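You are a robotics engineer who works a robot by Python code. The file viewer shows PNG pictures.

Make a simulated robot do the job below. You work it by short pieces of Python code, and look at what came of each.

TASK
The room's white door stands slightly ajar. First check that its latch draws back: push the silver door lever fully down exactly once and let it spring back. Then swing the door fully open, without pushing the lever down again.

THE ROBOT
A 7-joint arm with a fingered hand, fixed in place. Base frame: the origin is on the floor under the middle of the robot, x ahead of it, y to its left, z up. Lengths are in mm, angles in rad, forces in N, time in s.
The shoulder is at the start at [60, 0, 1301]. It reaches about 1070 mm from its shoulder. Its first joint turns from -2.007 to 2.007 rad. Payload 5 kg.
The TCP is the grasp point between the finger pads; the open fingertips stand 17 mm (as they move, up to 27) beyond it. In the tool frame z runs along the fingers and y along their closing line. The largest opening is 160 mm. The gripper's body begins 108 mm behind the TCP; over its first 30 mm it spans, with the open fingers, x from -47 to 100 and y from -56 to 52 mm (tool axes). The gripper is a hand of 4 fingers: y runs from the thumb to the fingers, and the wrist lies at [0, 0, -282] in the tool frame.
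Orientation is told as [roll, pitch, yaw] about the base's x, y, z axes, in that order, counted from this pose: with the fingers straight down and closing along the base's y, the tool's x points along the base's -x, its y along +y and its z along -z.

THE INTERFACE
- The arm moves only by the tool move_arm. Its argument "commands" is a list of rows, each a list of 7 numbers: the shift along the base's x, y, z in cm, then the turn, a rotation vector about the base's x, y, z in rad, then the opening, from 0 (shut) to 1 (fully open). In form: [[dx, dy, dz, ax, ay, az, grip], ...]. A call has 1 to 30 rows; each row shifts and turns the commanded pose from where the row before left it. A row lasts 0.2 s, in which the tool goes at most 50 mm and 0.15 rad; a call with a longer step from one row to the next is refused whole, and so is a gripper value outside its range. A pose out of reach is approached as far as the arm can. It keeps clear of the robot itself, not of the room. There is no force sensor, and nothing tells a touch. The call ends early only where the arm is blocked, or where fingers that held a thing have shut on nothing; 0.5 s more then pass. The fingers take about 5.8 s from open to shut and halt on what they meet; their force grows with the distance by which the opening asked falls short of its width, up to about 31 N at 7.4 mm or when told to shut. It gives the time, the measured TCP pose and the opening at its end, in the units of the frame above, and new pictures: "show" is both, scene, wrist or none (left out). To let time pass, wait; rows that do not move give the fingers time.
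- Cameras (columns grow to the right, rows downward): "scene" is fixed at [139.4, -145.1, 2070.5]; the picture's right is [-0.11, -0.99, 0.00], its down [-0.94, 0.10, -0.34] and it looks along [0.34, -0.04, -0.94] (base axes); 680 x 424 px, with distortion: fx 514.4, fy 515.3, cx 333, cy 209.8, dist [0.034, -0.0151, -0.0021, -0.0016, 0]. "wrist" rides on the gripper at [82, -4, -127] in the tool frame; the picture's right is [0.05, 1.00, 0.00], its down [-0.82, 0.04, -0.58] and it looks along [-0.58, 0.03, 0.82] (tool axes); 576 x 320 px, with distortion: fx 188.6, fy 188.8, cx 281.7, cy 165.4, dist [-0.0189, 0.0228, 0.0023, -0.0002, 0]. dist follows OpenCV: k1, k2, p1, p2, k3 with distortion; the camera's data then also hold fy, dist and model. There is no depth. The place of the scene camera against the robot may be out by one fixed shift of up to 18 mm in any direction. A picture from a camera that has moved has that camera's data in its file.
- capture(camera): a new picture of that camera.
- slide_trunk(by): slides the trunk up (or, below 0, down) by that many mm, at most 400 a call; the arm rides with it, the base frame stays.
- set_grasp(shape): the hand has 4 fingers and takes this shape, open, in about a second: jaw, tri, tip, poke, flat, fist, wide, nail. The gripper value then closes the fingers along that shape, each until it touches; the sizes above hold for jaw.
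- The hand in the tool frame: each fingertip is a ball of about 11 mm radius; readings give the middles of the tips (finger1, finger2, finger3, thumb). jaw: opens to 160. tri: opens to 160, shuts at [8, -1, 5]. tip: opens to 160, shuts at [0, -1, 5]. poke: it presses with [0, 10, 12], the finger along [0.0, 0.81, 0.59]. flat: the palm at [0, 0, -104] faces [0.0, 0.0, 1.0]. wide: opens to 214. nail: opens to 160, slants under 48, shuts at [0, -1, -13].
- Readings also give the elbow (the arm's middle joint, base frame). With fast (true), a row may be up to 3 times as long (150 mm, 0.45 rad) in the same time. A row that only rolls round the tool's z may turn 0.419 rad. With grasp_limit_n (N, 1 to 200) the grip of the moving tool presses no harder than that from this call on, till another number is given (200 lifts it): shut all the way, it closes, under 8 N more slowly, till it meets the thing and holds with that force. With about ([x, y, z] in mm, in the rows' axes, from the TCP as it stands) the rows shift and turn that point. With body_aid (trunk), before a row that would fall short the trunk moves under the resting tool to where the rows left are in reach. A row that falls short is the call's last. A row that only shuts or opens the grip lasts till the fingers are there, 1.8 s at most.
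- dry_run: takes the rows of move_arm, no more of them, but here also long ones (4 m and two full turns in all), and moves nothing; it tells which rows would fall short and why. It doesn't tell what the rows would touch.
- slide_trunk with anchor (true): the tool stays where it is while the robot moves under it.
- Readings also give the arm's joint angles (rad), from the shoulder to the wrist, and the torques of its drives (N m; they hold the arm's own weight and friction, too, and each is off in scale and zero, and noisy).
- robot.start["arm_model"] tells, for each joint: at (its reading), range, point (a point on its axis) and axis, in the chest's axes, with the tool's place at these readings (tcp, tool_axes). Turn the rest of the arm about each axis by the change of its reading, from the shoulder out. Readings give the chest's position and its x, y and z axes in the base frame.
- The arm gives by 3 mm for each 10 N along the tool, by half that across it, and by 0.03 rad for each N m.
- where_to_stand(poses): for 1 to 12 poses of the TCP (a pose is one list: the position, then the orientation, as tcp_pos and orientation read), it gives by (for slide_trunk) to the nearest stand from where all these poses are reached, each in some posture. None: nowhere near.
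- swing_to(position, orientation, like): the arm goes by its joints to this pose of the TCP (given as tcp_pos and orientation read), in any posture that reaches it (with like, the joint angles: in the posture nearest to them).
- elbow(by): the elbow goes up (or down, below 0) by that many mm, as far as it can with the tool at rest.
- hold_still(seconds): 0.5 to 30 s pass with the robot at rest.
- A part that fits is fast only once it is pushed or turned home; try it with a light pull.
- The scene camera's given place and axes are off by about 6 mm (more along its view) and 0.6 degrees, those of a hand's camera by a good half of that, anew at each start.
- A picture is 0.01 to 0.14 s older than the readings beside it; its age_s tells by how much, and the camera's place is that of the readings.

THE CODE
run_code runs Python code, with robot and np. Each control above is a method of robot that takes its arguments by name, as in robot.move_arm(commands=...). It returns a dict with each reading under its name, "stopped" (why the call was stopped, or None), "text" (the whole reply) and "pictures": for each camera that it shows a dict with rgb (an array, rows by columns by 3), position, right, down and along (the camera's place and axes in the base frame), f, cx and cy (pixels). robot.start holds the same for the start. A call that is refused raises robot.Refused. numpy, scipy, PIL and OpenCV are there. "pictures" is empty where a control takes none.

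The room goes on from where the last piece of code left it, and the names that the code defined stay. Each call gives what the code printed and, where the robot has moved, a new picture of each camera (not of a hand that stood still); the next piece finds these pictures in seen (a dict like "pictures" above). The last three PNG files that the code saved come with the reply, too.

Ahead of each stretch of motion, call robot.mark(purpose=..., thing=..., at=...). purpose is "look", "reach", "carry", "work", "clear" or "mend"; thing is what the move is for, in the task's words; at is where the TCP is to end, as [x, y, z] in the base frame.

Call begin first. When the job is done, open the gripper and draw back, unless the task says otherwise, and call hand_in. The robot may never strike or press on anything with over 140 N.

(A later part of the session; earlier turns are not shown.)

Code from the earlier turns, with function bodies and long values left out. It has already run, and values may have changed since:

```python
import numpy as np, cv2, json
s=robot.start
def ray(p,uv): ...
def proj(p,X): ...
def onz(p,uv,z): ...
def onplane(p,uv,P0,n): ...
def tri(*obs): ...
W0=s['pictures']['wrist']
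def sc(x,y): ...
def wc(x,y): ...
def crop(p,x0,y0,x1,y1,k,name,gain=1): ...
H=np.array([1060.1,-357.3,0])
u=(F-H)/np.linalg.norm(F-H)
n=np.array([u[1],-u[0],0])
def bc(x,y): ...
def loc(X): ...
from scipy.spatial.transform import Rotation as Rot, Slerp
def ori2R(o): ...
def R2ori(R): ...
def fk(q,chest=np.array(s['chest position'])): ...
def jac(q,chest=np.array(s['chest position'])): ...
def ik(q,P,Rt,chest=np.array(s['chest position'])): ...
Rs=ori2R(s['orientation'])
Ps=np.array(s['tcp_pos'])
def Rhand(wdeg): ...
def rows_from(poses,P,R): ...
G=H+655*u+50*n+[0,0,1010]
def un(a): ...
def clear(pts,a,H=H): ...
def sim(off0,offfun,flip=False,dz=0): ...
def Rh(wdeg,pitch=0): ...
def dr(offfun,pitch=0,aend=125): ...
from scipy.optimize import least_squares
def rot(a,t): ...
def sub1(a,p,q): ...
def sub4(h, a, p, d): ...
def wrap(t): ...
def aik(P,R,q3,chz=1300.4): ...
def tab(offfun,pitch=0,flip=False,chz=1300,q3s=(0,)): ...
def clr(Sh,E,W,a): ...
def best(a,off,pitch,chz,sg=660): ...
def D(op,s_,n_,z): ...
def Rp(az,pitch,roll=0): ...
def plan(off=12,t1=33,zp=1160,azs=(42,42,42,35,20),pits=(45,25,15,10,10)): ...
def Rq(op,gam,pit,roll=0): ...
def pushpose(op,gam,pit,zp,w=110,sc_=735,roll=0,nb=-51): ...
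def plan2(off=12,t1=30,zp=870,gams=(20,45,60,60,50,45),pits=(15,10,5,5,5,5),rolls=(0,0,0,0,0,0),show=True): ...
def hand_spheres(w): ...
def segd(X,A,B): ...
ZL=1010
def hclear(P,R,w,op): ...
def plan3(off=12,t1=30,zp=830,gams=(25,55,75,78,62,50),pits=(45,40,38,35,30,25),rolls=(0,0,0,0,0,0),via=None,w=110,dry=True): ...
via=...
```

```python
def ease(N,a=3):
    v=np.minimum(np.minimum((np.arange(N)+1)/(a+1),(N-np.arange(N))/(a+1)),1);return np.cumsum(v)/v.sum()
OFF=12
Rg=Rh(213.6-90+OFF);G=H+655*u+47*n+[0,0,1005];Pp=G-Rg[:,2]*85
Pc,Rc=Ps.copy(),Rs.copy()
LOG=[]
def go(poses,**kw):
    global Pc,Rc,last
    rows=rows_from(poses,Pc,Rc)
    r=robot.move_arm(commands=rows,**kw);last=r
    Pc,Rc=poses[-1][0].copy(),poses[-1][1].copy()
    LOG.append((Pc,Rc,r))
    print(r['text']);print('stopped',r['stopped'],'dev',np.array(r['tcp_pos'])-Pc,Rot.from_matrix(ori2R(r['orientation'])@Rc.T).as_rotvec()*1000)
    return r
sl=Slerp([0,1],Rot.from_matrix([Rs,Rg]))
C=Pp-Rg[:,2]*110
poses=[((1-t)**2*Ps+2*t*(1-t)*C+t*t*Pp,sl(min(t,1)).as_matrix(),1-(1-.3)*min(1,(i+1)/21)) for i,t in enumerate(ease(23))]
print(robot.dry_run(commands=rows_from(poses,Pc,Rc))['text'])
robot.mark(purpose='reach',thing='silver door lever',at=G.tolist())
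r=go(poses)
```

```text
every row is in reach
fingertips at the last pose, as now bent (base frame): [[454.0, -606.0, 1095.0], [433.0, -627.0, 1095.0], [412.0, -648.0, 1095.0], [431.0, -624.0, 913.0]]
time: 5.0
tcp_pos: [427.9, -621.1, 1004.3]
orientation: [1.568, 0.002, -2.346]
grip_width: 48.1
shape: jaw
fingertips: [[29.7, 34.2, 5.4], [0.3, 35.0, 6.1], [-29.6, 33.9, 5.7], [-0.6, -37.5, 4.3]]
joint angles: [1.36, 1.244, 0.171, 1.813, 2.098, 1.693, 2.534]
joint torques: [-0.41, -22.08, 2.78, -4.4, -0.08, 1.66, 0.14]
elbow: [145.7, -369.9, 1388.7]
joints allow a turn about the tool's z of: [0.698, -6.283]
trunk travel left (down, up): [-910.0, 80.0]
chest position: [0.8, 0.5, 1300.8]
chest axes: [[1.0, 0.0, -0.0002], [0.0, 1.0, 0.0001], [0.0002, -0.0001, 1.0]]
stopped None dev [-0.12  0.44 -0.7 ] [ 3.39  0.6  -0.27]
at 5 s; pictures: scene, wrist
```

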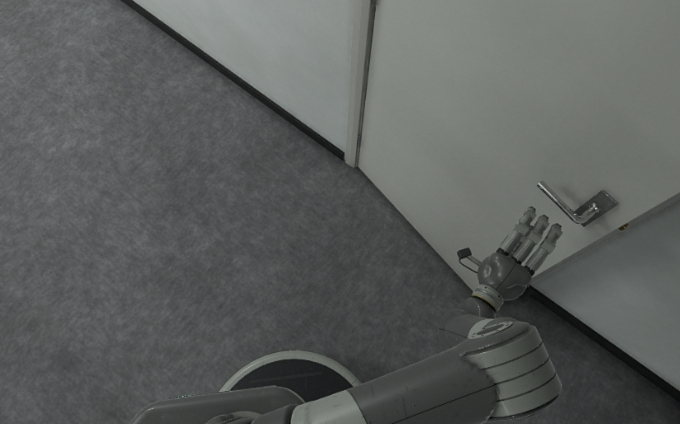

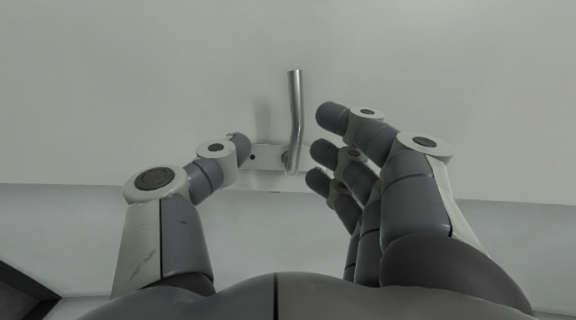

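```python
S1,W1=seen['scene'],seen['wrist'];r1=last
crop(W1,220,55,360,205,8,'a.png',1.3)
crop(S1,480,165,640,285,9,'b.png',1.8)
def tips(r): return np.array(r['tcp_pos'])+np.array(r['fingertips'])@ori2R(r['orientation']).T
print((proj(S1,tips(last))-[480,165]+.5)*9)
print((proj(W1,tips(last))-[220,55]+.5)*8)
print({k:v for k,v in W1.items() if k!='rgb'})
```

```text
[[475.4  442.16]
 [587.64 512.34]
 [697.53 590.73]
 [472.54 612.56]]
[[ 873.17  536.31]
 [ 825.15  802.82]
 [ 770.89 1025.28]
 [ 119.1   790.04]]
{'position': array([ 394.5, -474.3, 1001.5]), 'right': array([0.03, 0.03, 1.  ]), 'down': array([-0.98, -0.18,  0.04]), 'along': array([ 0.18, -0.98,  0.03]), 'f': 188.6, 'cx': 281.7, 'cy': 165.4, 'fy': 188.8, 'dist': array([-0.02,  0.02,  0.  , -0.  ,  0.  ]), 'model': 'radial', 'age_s': 0.045}
at 5 s; pictures: a.png, b.png
```

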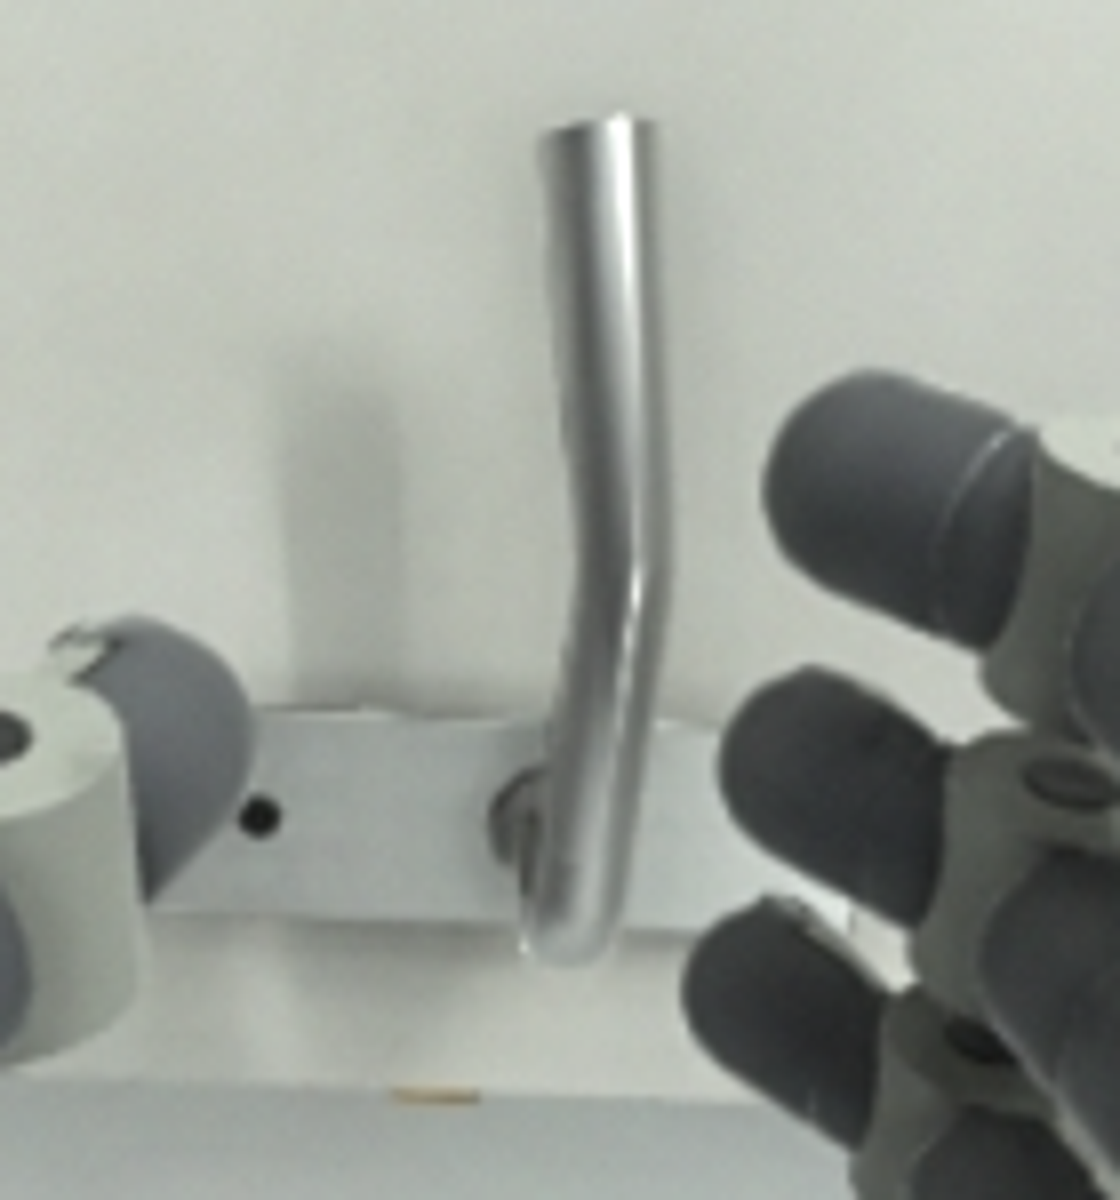

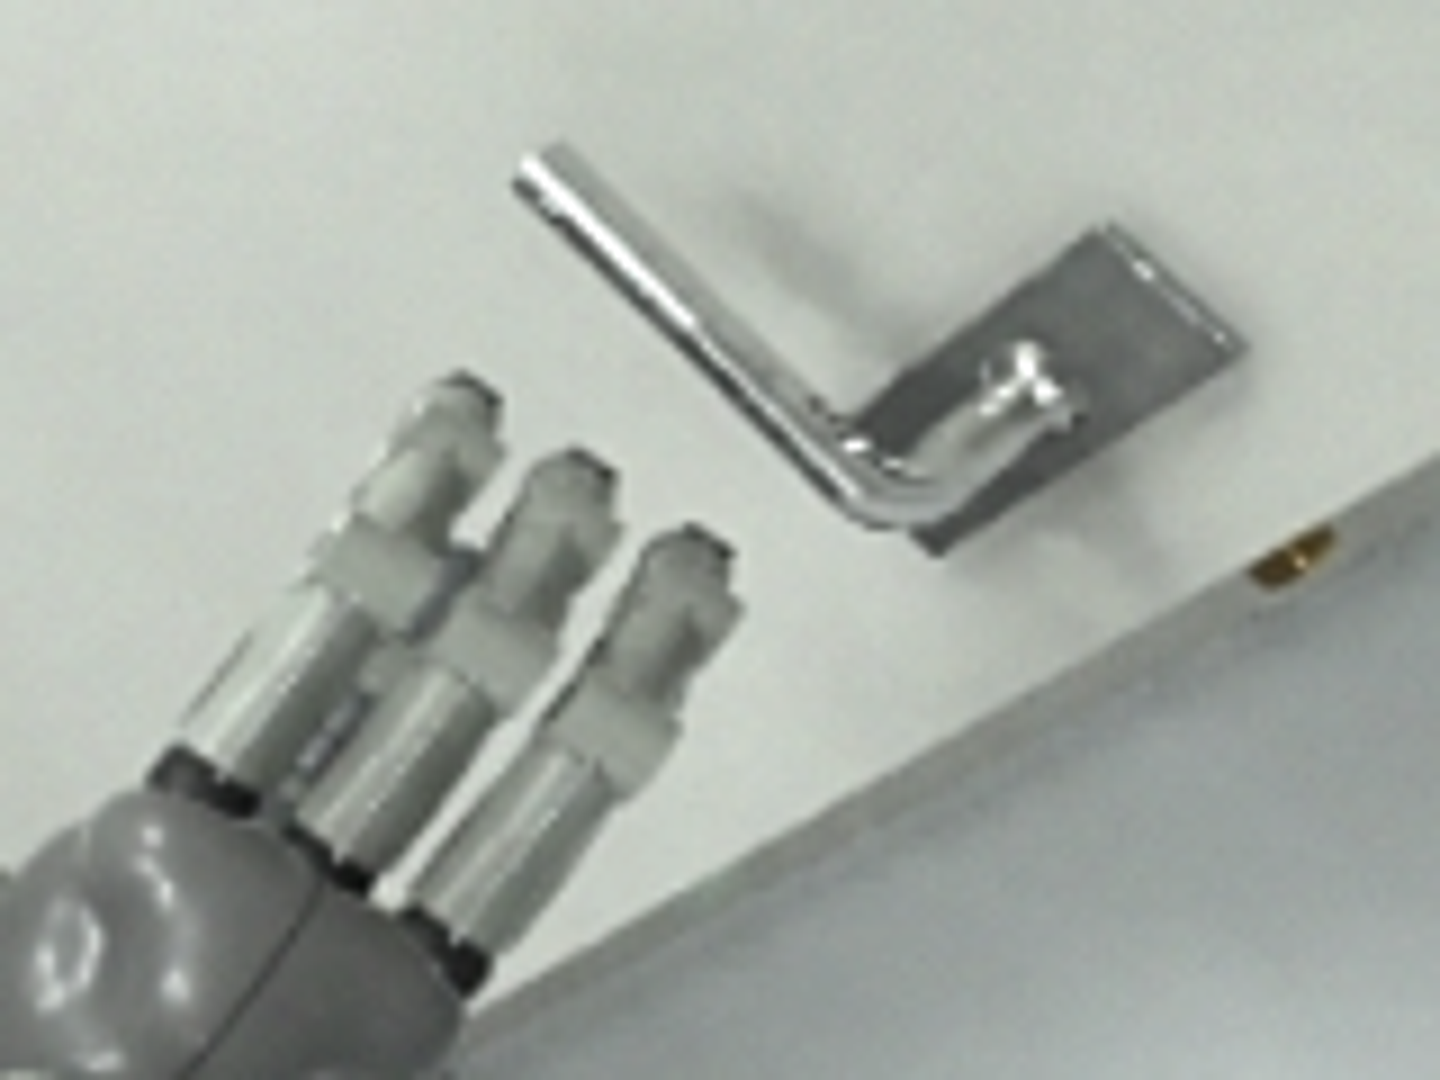

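```python
def a1(x,y): return np.array([220+x/8-.5,55+y/8-.5])
def b1(x,y): return np.array([480+x/9-.5,165+y/9-.5])
def adj(p,dt,dr,Rf=np.eye(3)):
    q=dict(p);Rr=Rot.from_rotvec(Rf@dr).as_matrix();q['position']=p['position']+Rf@dt
    for k in('right','down','along'):q[k]=Rr@p[k]
    return q
R1m=ori2R(r1['orientation'])
def lined(p,A,B,uv):
    o,d=ray(p,uv);m=np.cross(A-o,B-o);return np.array([p['f']*(m@d)/np.linalg.norm(m)])
def res(x):
    S=adj(S1,x[0:3],x[3:6]);Wa=adj(W0,x[6:9],x[9:12],Rs);Wb=adj(W1,x[6:9],x[9:12],R1m)
    Hh=np.array([x[12],x[13],0]);uu,nn=un(x[14]);wd,sp,zp,nb,st,zt,pw=x[15:22]
    X=lambda s_,n_,z:Hh+s_*uu+n_*nn+[0,0,z]
    e=[x[0:3]/9,x[3:6]/.007,x[6:9]/2.5,x[9:12]/.004]
    T=tips(r1)
    for t,uv in zip(T,[(457,414),(572,492),(690,568)]):e.append((proj(S,t)[0]-b1(*uv))/.8)
    for t,uv in zip(T,[(880,492),(824,765),(774,992),(138,735)]):e.append((proj(Wb,t)[0]-a1(*uv))/2)
    e+=[(proj(S,X(0,0,8))[0]-sc(897,418))/.6,(proj(S,X(wd,0,8))[0]-sc(1215,761))/.5,(proj(Wa,X(0,0,8))[0]-wc(862,525))/.6,(proj(Wa,X(wd,0,8))[0]-wc(692,287))/.7]
    e+=[(proj(S,X(st,nb,zt))[0]-b1(540,162))/.5,(proj(Wb,X(st,nb,zt))[0]-a1(598,135))/.8]
    e+=[(proj(S,X(sp,7,zp))[0]-b1(1030,392))/.7,(proj(Wb,X(sp,7,zp))[0]-a1(550,824))/1]
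    for uv in[(100,1080),(740,1104)]:e.append(lined(Wb,X(wd,0,0),X(wd,0,1000),a1(*uv))/.5)
    for uv in[(1440,452),(900,773)]:e.append(lined(S,X(wd,0,0),X(wd,0,1000),b1(*uv))/.5)
    e.append(lined(Wb,X(sp+pw,6,0),X(sp+pw,6,1000),a1(400,921))/.5);e.append(lined(Wb,X(sp-pw,6,0),X(sp-pw,6,1000),a1(400,713))/.5)
    e.append(lined(S,X(sp+pw,5,0),X(sp+pw,5,1000),b1(1100,448))/.5);e.append(lined(S,X(sp-pw,5,0),X(sp-pw,5,1000),b1(1000,305))/.5)
    e.append(lined(S,X(st,nb,zt),X(sp,nb,zp),b1(850,455))/.7)
    e.append(lined(Wb,X(st,nb,zt),X(sp,nb,zp),a1(570,930))/.7)
    return np.concatenate(e)
x0=np.r_[np.zeros(12),1057,-360,213.6,780,719,1005,50,603,1005,20]
so=least_squares(res,x0,x_scale=np.r_[[5]*3,[.005]*3,[3]*3,[.005]*3,[5]*10]);xs=so.x
sd=np.sqrt(np.diag(np.linalg.inv(so.jac.T@so.jac)))
print(xs[:3],xs[3:6]*1000,xs[6:9],xs[9:12]*1000,'\n',xs[12:],'\n',sd[12:],'\n',so.fun)
def SC(p): return adj(p,xs[0:3],xs[3:6])
def WC(p,r): return adj(p,xs[6:9],xs[9:12],ori2R(r['orientation']))
H[:2]=xs[12:14];A0=xs[14];u,n=un(A0)
Wb=WC(W1,r1)
for uv in[(538,140),(658,125),(560,400),(668,400),(578,570),(672,570),(555,720),(650,720),(522,930),(615,930),(570,965)]:
    print(uv,loc(onplane(Wb,a1(*uv),H+xs[18]*n,n)))
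print('tcp',loc(np.array(r1['tcp_pos'])))
```

```text
[-1.75 -2.6  -3.14] [-0.43  1.66 -2.11] [-2.65 -1.33 -3.27] [-3.54 -2.63 -2.79] 
 [1052.74 -363.42  213.3   776.66  714.42 1018.98   52.36  599.8  1015.58   20.55] 
 [4.05 4.18 0.33 3.84 3.78 1.08 1.85 3.67 1.12 0.5 ] 
 [-0.19 -0.29 -0.35 -0.06  0.24 -0.3  -1.06 -0.53 -1.31 -0.89 -0.66 -0.7   0.52  1.01  0.16 -0.1  -0.95  0.21 -0.07  0.04  0.36 -0.24  0.04 -0.41
 -0.55  0.77  0.45 -0.12 -0.27  0.42  0.88 -0.02  0.32 -0.02  0.13  0.52  0.12 -0.32  0.56 -0.71  0.38  0.57 -0.24 -0.   -0.46  0.92  0.19 -0.38
 -0.09  0.78  0.36 -0.63]
(538, 140) [ 601.05   52.36 1007.68]
(658, 125) [ 598.49   52.36 1023.23]
(560, 400) [ 633.53   52.36 1012.67]
(668, 400) [ 632.79   52.36 1027.71]
(578, 570) [ 657.04   52.36 1016.82]
(672, 570) [ 656.38   52.36 1030.48]
(555, 720) [ 679.77   52.36 1014.93]
(650, 720) [ 679.11   52.36 1029.27]
(522, 930) [ 714.77   52.36 1011.88]
(615, 930) [ 714.12   52.36 1026.75]
(570, 965) [ 720.63   52.36 1019.97]
tcp [ 663.73  127.66 1004.3 ]
at 5 s; pictures: none, as the robot has not moved
```

```python
ZL=1019.;SP=714.4;NB=52.4;WD=776.7;OP0=225.3-A0
for nm,uv,x in [('f1 j2',(424,142),42),('f1 j3',(367,112),41),('th j2',(154,178.5),13),('th j3',(215.5,147),12)]:
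    P1=np.array(r1['tcp_pos']);X=onplane(Wb,uv,P1+R1m[:,0]*x,R1m[:,0]);print(nm,R1m.T@(X-P1))
OFF=6
Rg=Rh(A0-90+OFF);sl=Slerp([0,1],Rot.from_matrix([Rc,Rg]))
path=[(662,121,1006,.1),(659,108,1009,.3),(655,92,1012,.55),(652,76,1013,.8),(650,62,1013,.95),(648.5,51,1012,1),(648,44,1009,1),(648,41,1005,1),(648,40,1001,1)]
poses=[(D(OP0,a,b,c),sl(t).as_matrix(),.3) for a,b,c,t in path]
robot.mark(purpose='reach',thing='silver door lever',at=poses[-1][0].tolist())
r2=go(poses,show='both');S2,W2=r2['pictures']['scene'],r2['pictures']['wrist']
crop(W2,170,40,440,240,5,'a.png',1.3)
crop(S2,500,150,660,270,9,'b.png',1.8)
```

```text
f1 j2 [ 42.    61.85 -55.08]
f1 j3 [ 41.    51.42 -14.97]
th j2 [ 13.   -67.62 -53.3 ]
th j3 [ 12.   -46.09 -16.89]
time: 7.3
tcp_pos: [489.6, -685.9, 999.2]
orientation: [1.571, -0.001, -2.452]
grip_width: 48.1
shape: jaw
fingertips: [[29.7, 34.2, 5.4], [0.3, 35.0, 6.1], [-29.6, 33.9, 5.7], [-0.6, -37.5, 4.3]]
joint angles: [1.292, 1.326, 0.26, 1.56, 2.365, 1.47, 2.567]
joint torques: [0.27, -23.66, 3.77, -6.42, -0.09, 1.63, 0.15]
elbow: [176.9, -365.5, 1359.2]
joints allow a turn about the tool's z of: [1.047, -6.283]
trunk travel left (down, up): [-910.0, 80.0]
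chest position: [0.6, 0.5, 1300.8]
chest axes: [[1.0, 0.0, 0.0], [0.0, 1.0, 0.0001], [0.0, -0.0001, 1.0]]
stopped None dev [ 0.43 -0.16 -1.8 ] [-0.79  0.64  3.7 ]
at 7 s; pictures: scene, wrist, a.png, b.png
```

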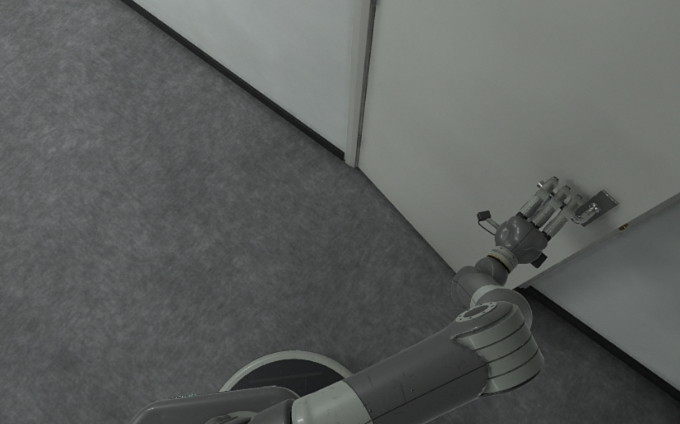

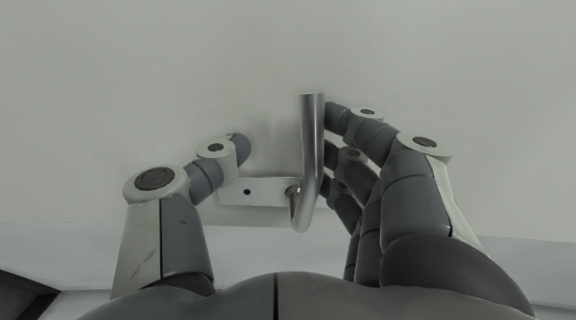

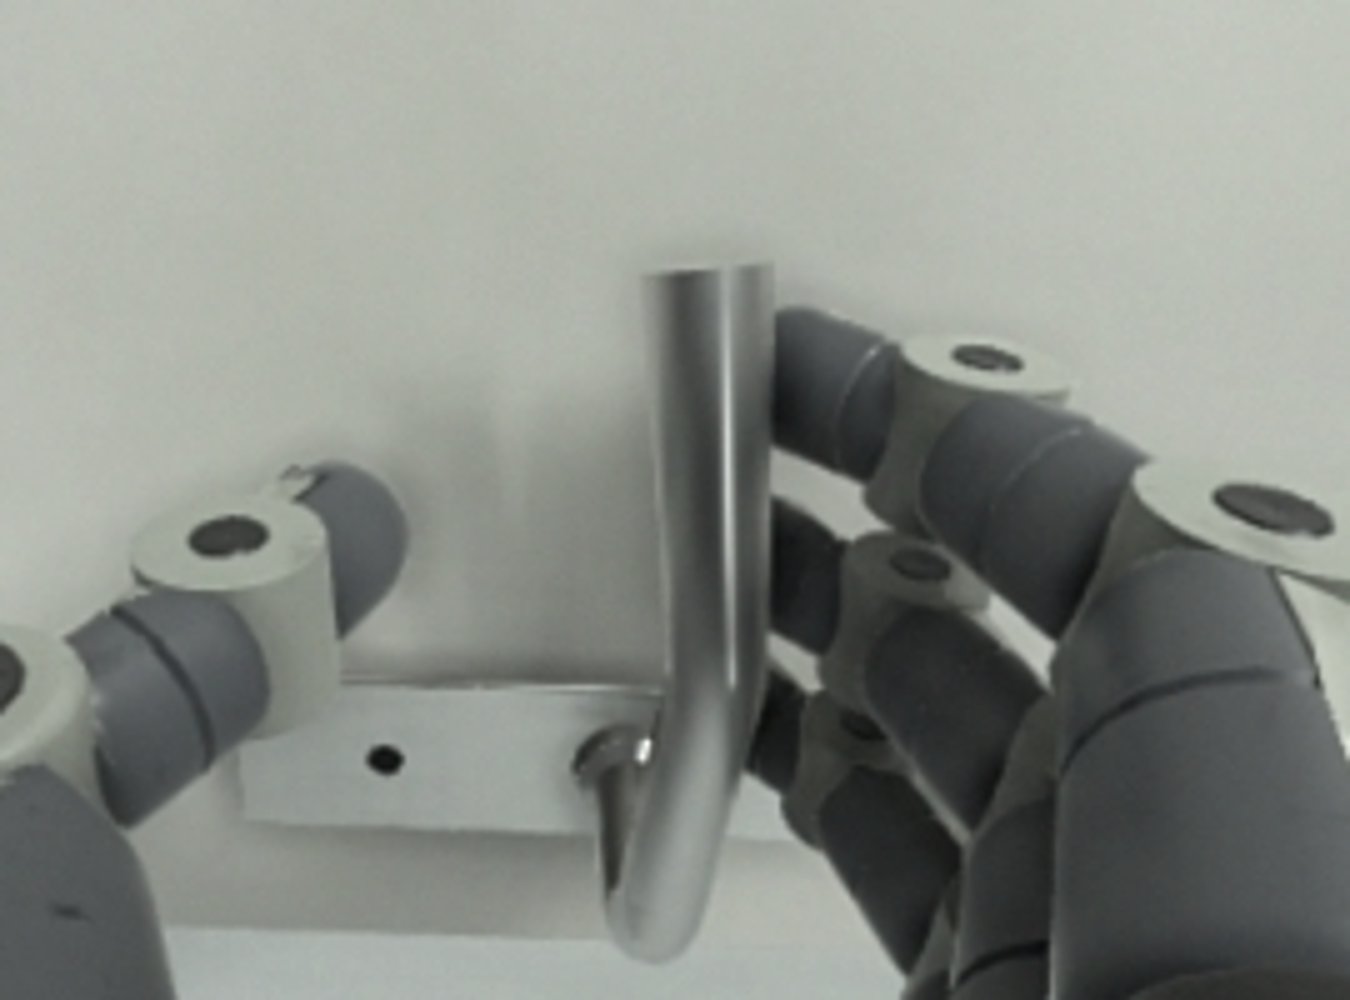

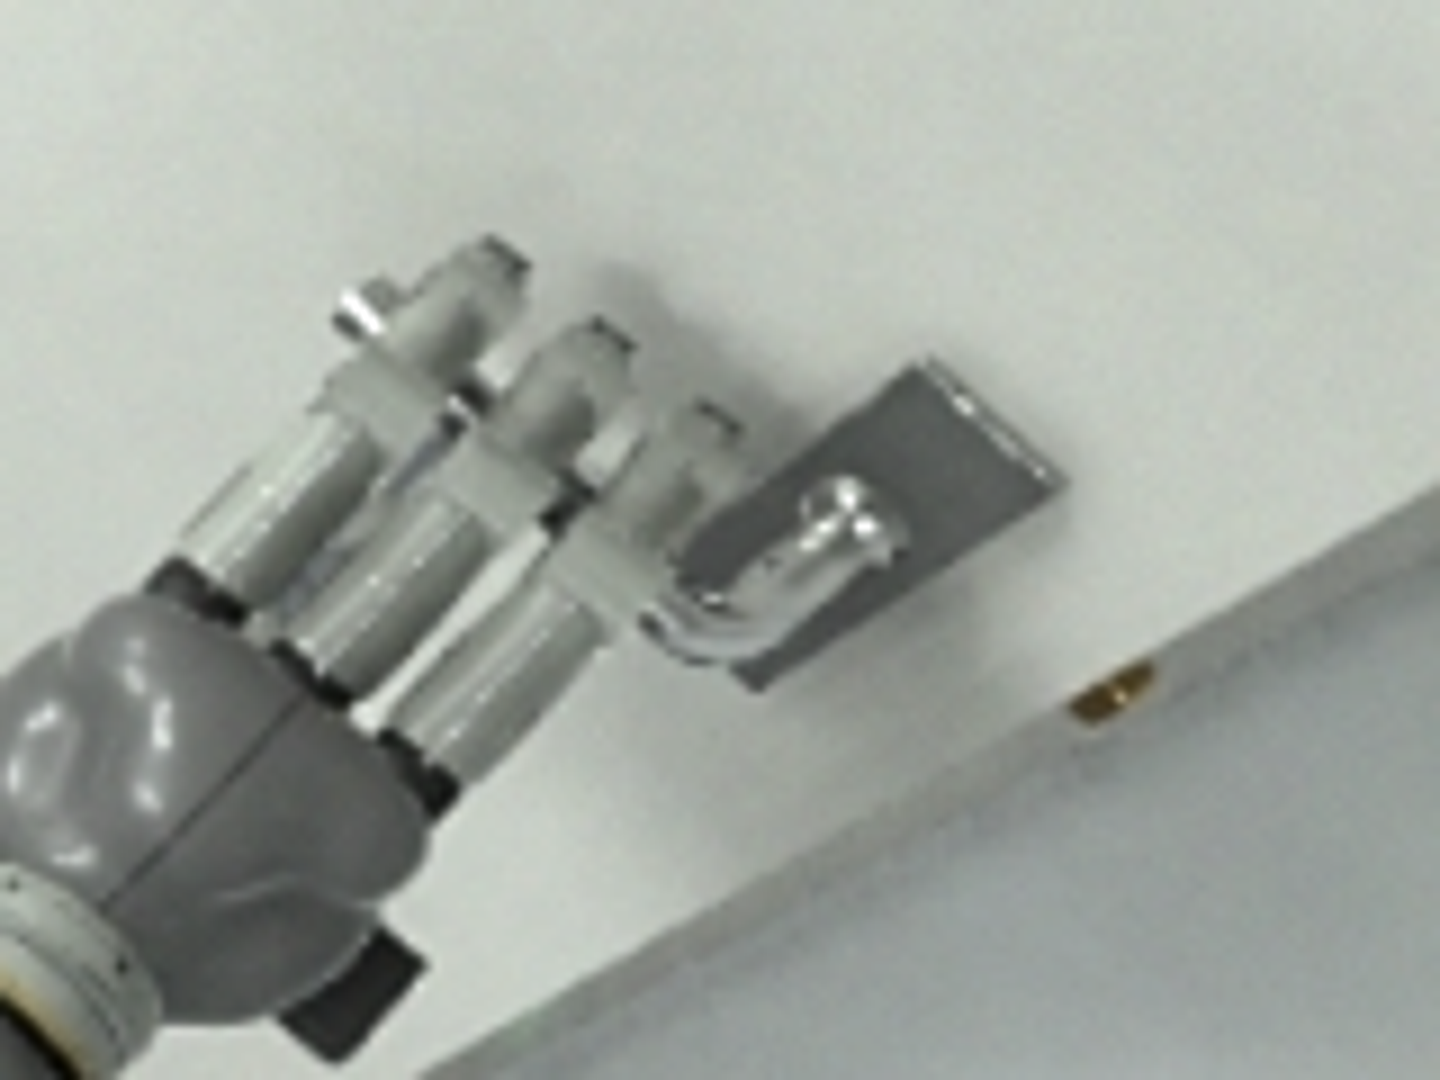

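```python
def a2(x,y): return np.array([170+x/5-.5,40+y/5-.5])
Wc=WC(W2,r2);Sx=SC(S1)
X,e=tri((Sx,b1(540,162)),(Wb,a1(598,135)),(Wc,a2(708,270)));print('tip',loc(X),e)
X,e=tri((Wb,a1(259,818)),(Wc,a2(385,760)));print('key',loc(X),e)
piv=D(OP0,SP,NB,ZL);G0=D(OP0,648,41,994)
def press(a,dz=0):
    r=rot(n,np.radians(a));return piv+r@(G0+[0,0,dz]-piv),r@Rg,.3
if abs(loc(tri((Sx,b1(540,162)),(Wc,a2(708,270)))[0])[1]-NB)<5:
    poses=[press(0,4),press(1,1)]+[press(a) for a in(3.5,7,10.5,14,17.5,21,24,26)]
    robot.mark(purpose='work',thing='silver door lever',at=press(40)[0].tolist())
    r3=go(poses,show='both');S3,W3=r3['pictures']['scene'],r3['pictures']['wrist']
    crop(W3,170,40,440,240,5,'a.png',1.3)
    crop(S3,500,150,660,270,9,'b.png',1.8)
```

```text
tip [ 600.41   52.57 1016.03] [array([0.3, 0.4]), array([0.5, 0.4]), array([-0.3, -2.4])]
key [714.1    8.79 964.68] [array([0.3, 0. ]), array([-0.4, -0. ])]
time: 9.5
tcp_pos: [474.4, -694.4, 965.9]
orientation: [1.519, -0.445, -2.444]
grip_width: 47.9
shape: jaw
fingertips: [[29.7, 34.2, 5.4], [0.3, 35.0, 6.1], [-29.6, 33.9, 5.7], [-0.6, -37.5, 4.3]]
joint angles: [1.201, 1.354, 0.12, 1.515, 2.436, 1.457, 2.238]
joint torques: [0.65, -22.83, 1.23, -5.62, 0.34, 1.28, 0.04]
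elbow: [204.3, -356.0, 1346.6]
joints allow a turn about the tool's z of: [1.396, -5.76]
trunk travel left (down, up): [-910.0, 80.0]
chest position: [0.7, 0.6, 1300.0]
chest axes: [[1.0, 0.0001, 0.0], [-0.0001, 1.0, 0.0], [0.0, 0.0, 1.0]]
stopped None dev [ 0.55  0.21 -1.52] [ 4.52 -4.19 -0.36]
at 10 s; pictures: scene, wrist, a.png, b.png
```

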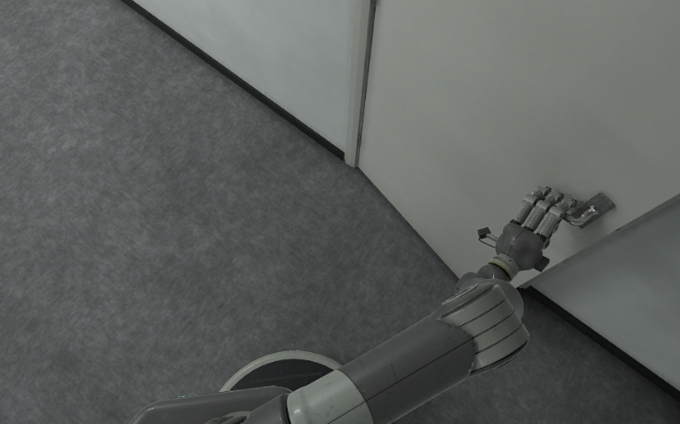

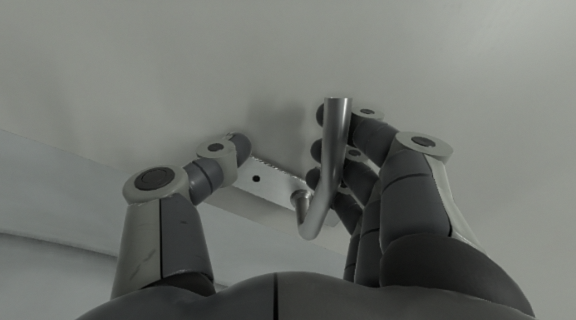

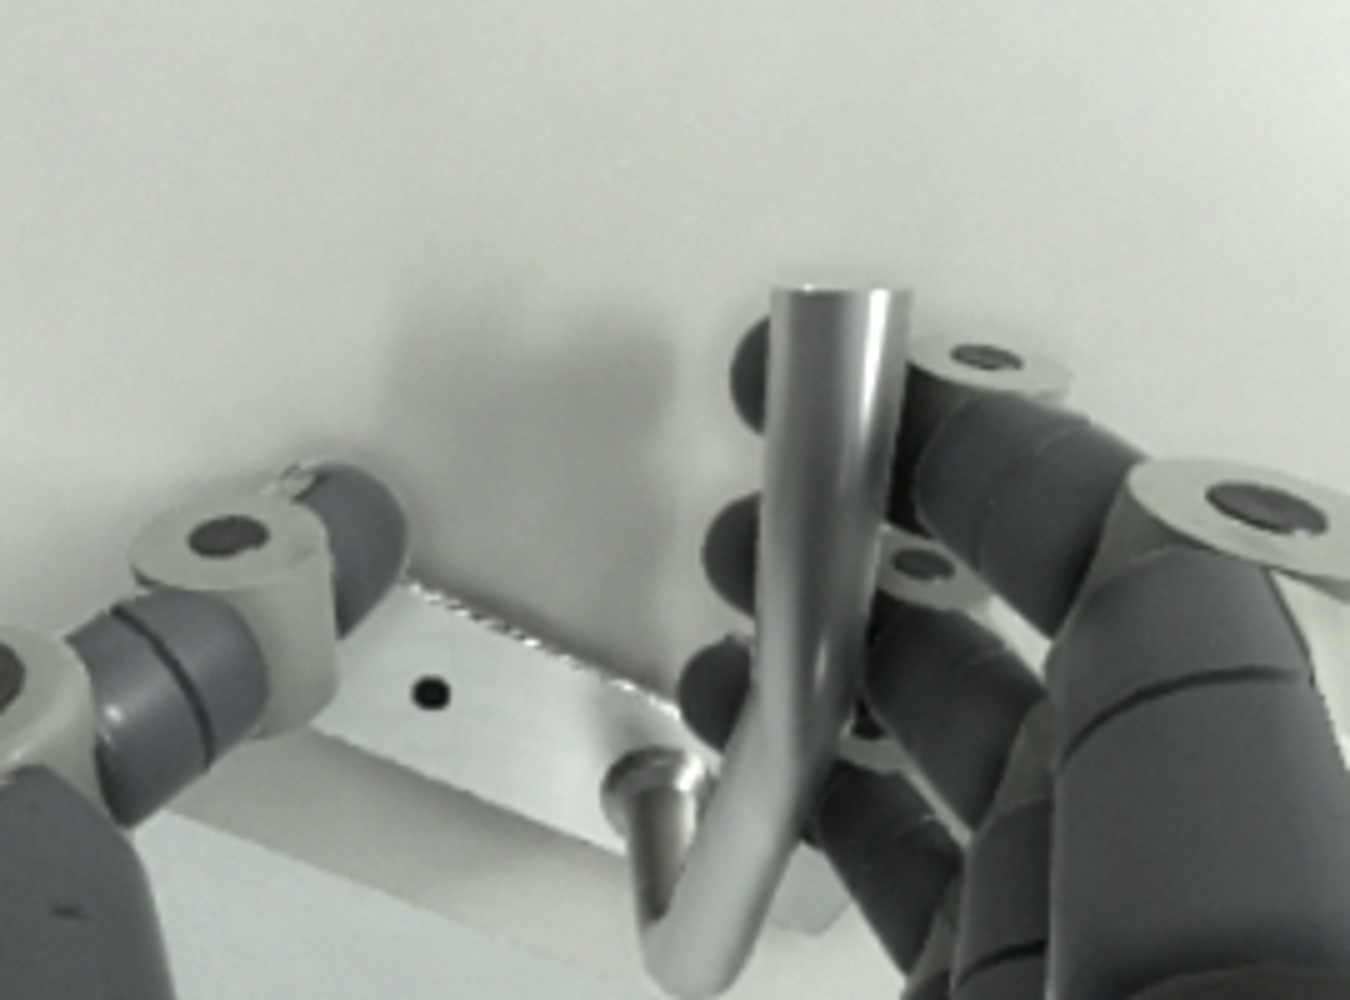

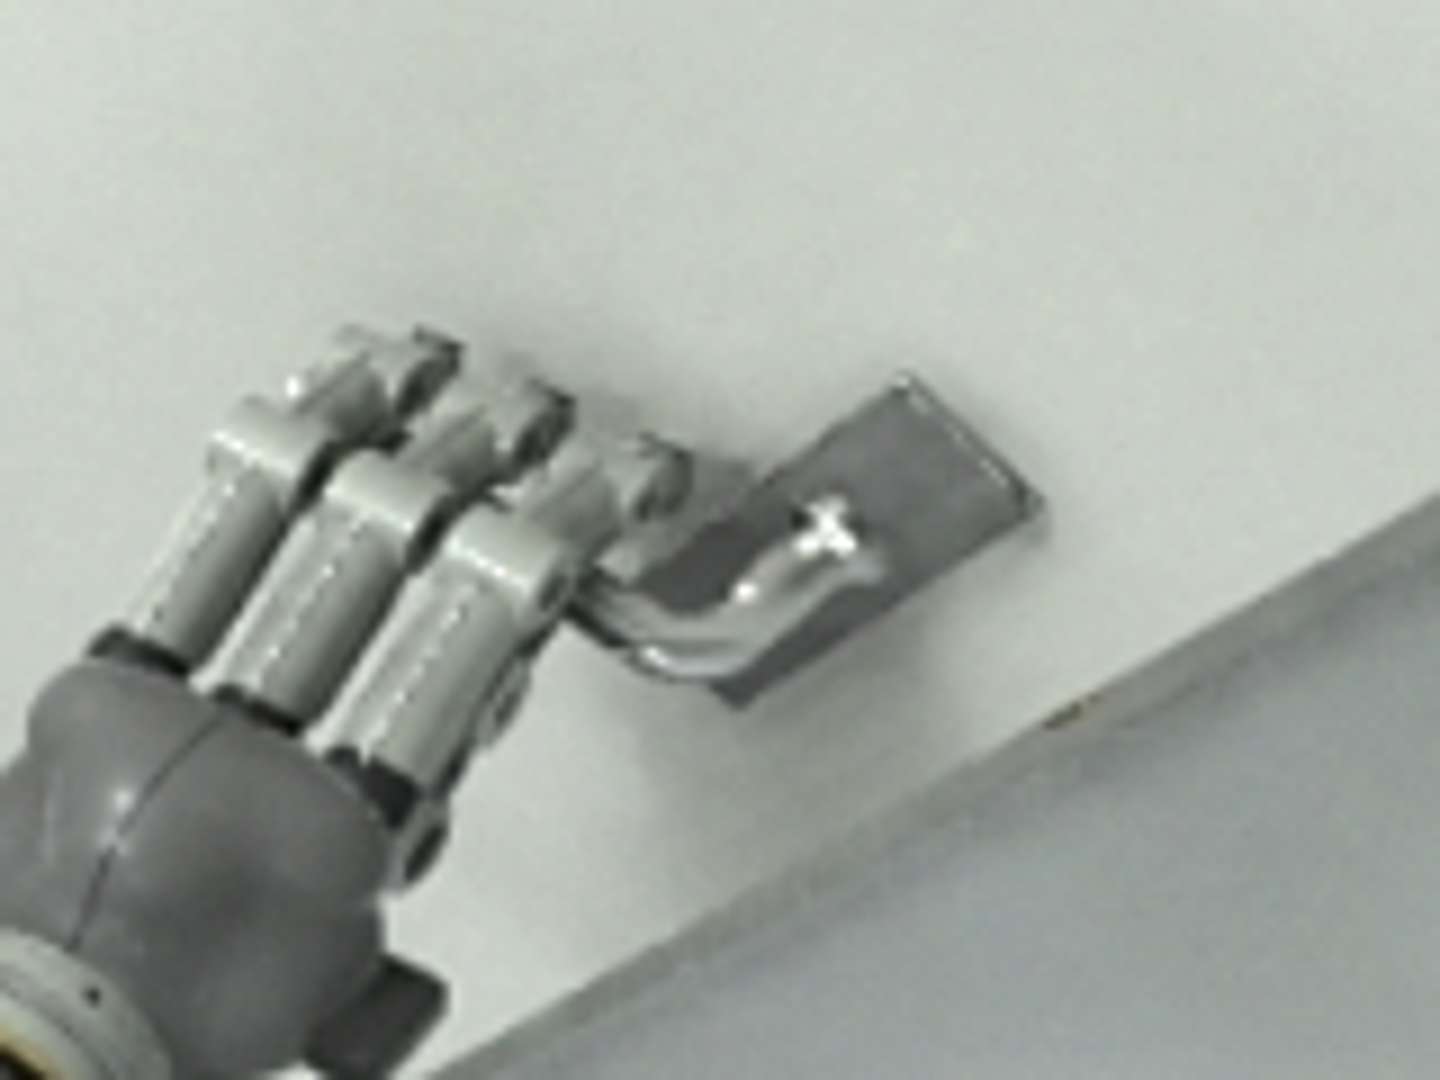

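```python
def lever(r,key,tip):
    Wx=WC(r['pictures']['wrist'],r)
    def f(x):
        op,a=x;uu,nn=un(225.3-op);pv=D(op,SP,NB,ZL)
        T=pv+rot(nn,np.radians(a))@(D(op,601.5,NB,1016)-pv)
        return np.r_[proj(Wx,D(op,714.1,8.8,964.7))[0]-a2(*key),proj(Wx,T)[0]-a2(*tip)]
    o=least_squares(f,[OP0,20]);print('door, lever',o.x,o.fun)
lever(r2,(385,760),(708,270));lever(r3,(431,693),(842,292))
r4=go([press(a) for a in(28,30.5,33,35)],show='both')
crop(r4['pictures']['wrist'],170,40,440,240,5,'a.png',1.3)
crop(r4['pictures']['scene'],500,150,660,270,9,'b.png',1.8)
```

```text
door, lever [12.   -0.21] [-0.35 -0.01  0.02 -0.57]
door, lever [12.45 21.37] [ 1.14  0.18 -0.02  0.2 ]
time: 10.7
tcp_pos: [467.4, -701.1, 960.6]
orientation: [1.495, -0.602, -2.436]
grip_width: 48.0
shape: jaw
fingertips: [[29.7, 34.2, 5.4], [0.0, 35.1, 6.7], [-29.6, 33.9, 5.7], [-0.6, -37.5, 4.3]]
joint angles: [1.178, 1.356, 0.077, 1.51, 2.463, 1.449, 2.121]
joint torques: [1.62, -22.22, 0.47, -5.72, 0.54, 1.49, 0.1]
elbow: [212.4, -355.9, 1345.6]
joints allow a turn about the tool's z of: [1.571, -5.585]
trunk travel left (down, up): [-910.0, 80.0]
chest position: [0.7, 0.6, 1300.0]
chest axes: [[1.0, 0.0001, -0.0001], [-0.0001, 1.0, 0.0], [0.0001, 0.0, 1.0]]
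stopped None dev [ 0.8  -1.73  0.16] [ 4.98 -2.37 -4.74]
at 11 s; pictures: scene, wrist, a.png, b.png
```

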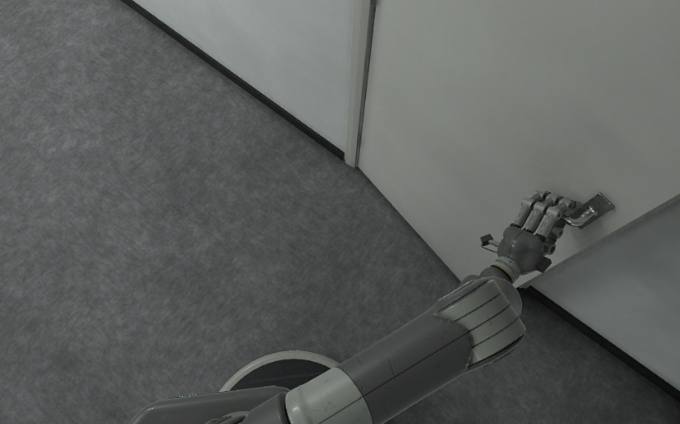

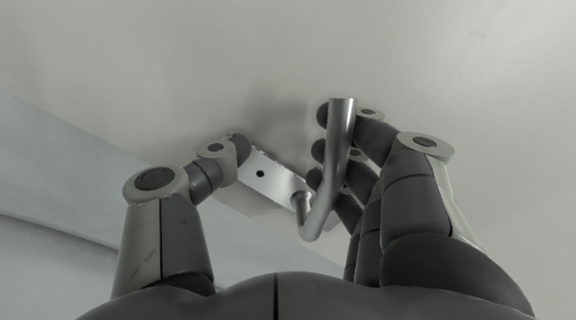

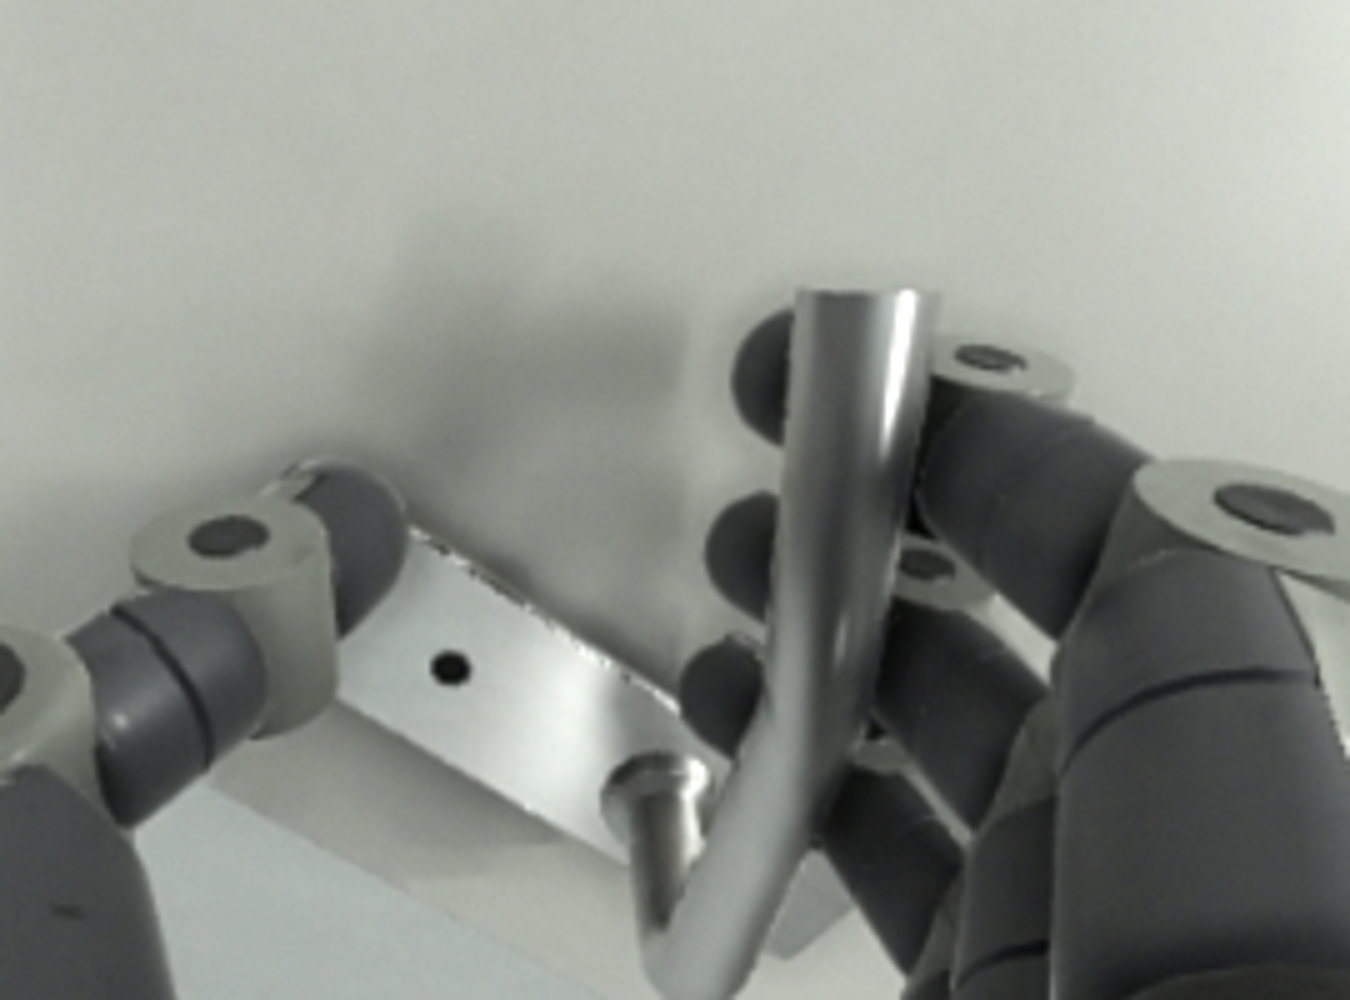

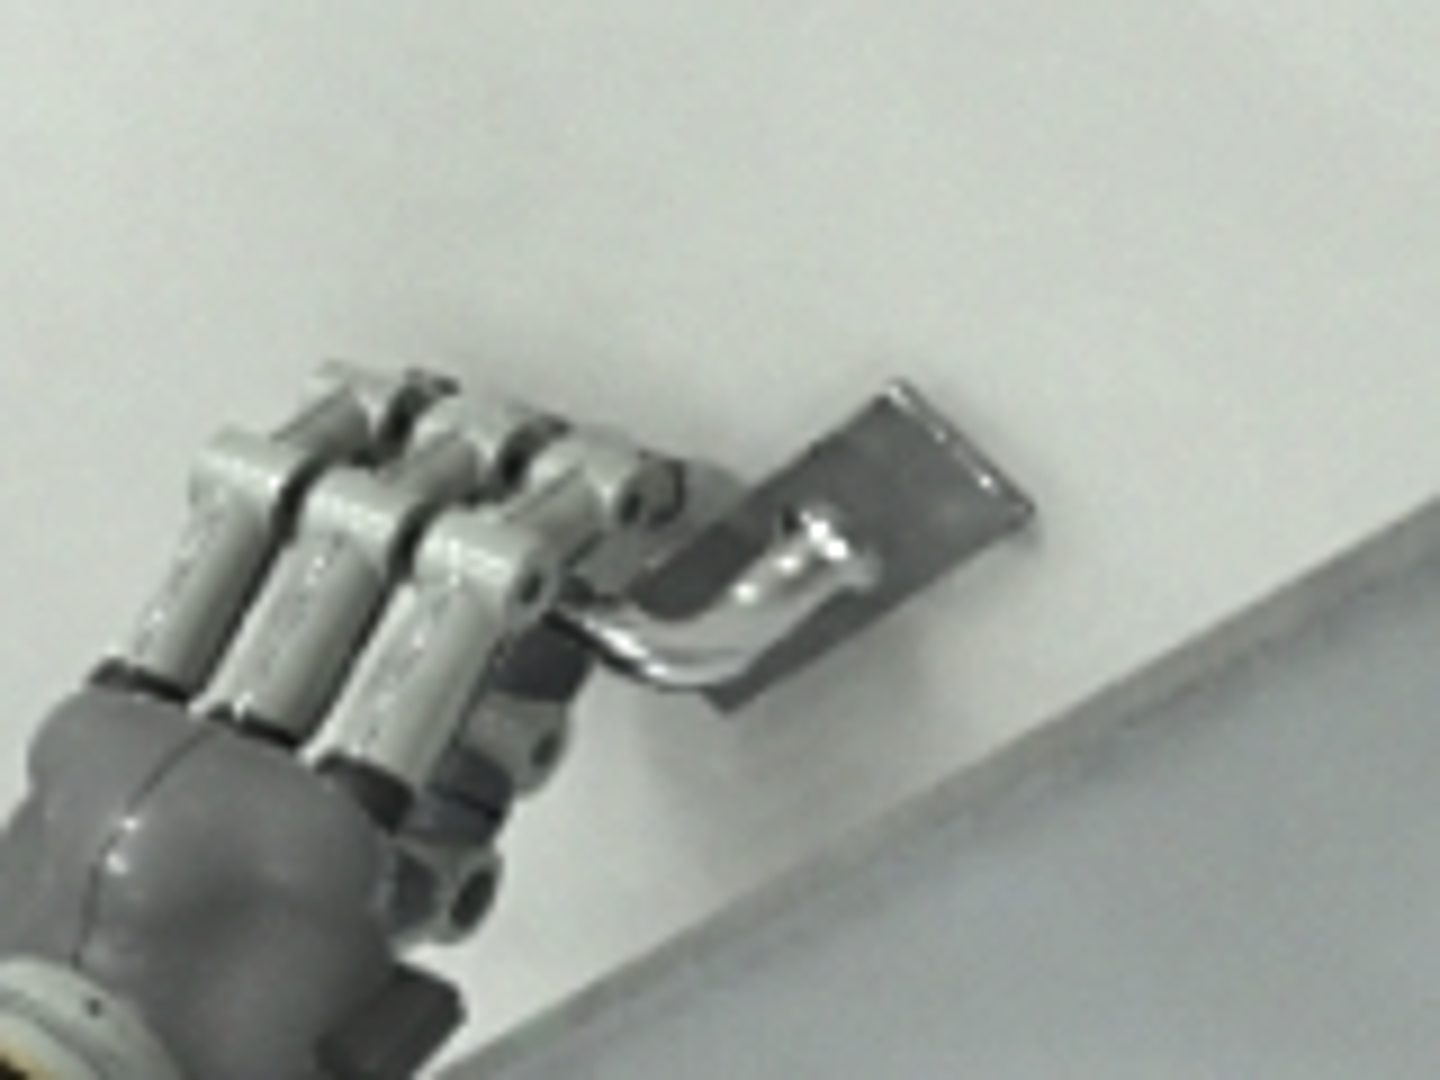

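```python
lever(r4,(451,668),(868,294))
r5=go([press(a) for a in(37,39,41)],show='both')
crop(r5['pictures']['wrist'],170,40,440,240,5,'a.png',1.3)
crop(r5['pictures']['scene'],500,150,660,270,9,'b.png',1.8)
```

```text
door, lever [12.52 28.06] [ 0.3  -0.24 -0.28  1.8 ]
time: 11.7
tcp_pos: [463.0, -703.4, 957.0]
orientation: [1.478, -0.707, -2.423]
grip_width: 48.1
shape: jaw
fingertips: [[29.7, 34.8, 5.5], [-0.2, 33.6, 6.0], [-29.6, 33.9, 5.7], [-0.6, -37.5, 4.3]]
joint angles: [1.162, 1.358, 0.047, 1.503, 2.477, 1.442, 2.042]
joint torques: [1.38, -22.4, 0.18, -6.2, 0.5, 1.35, 0.03]
elbow: [216.0, -350.8, 1344.3]
joints allow a turn about the tool's z of: [1.745, -5.585]
trunk travel left (down, up): [-910.0, 80.0]
chest position: [0.7, 0.8, 1300.0]
chest axes: [[1.0, 0.0, -0.0001], [0.0, 1.0, -0.0002], [0.0001, 0.0002, 1.0]]
stopped None dev [ 1.7  -0.55  0.43] [ 3.77 -1.79 -2.37]
at 12 s; pictures: scene, wrist, a.png, b.png
```

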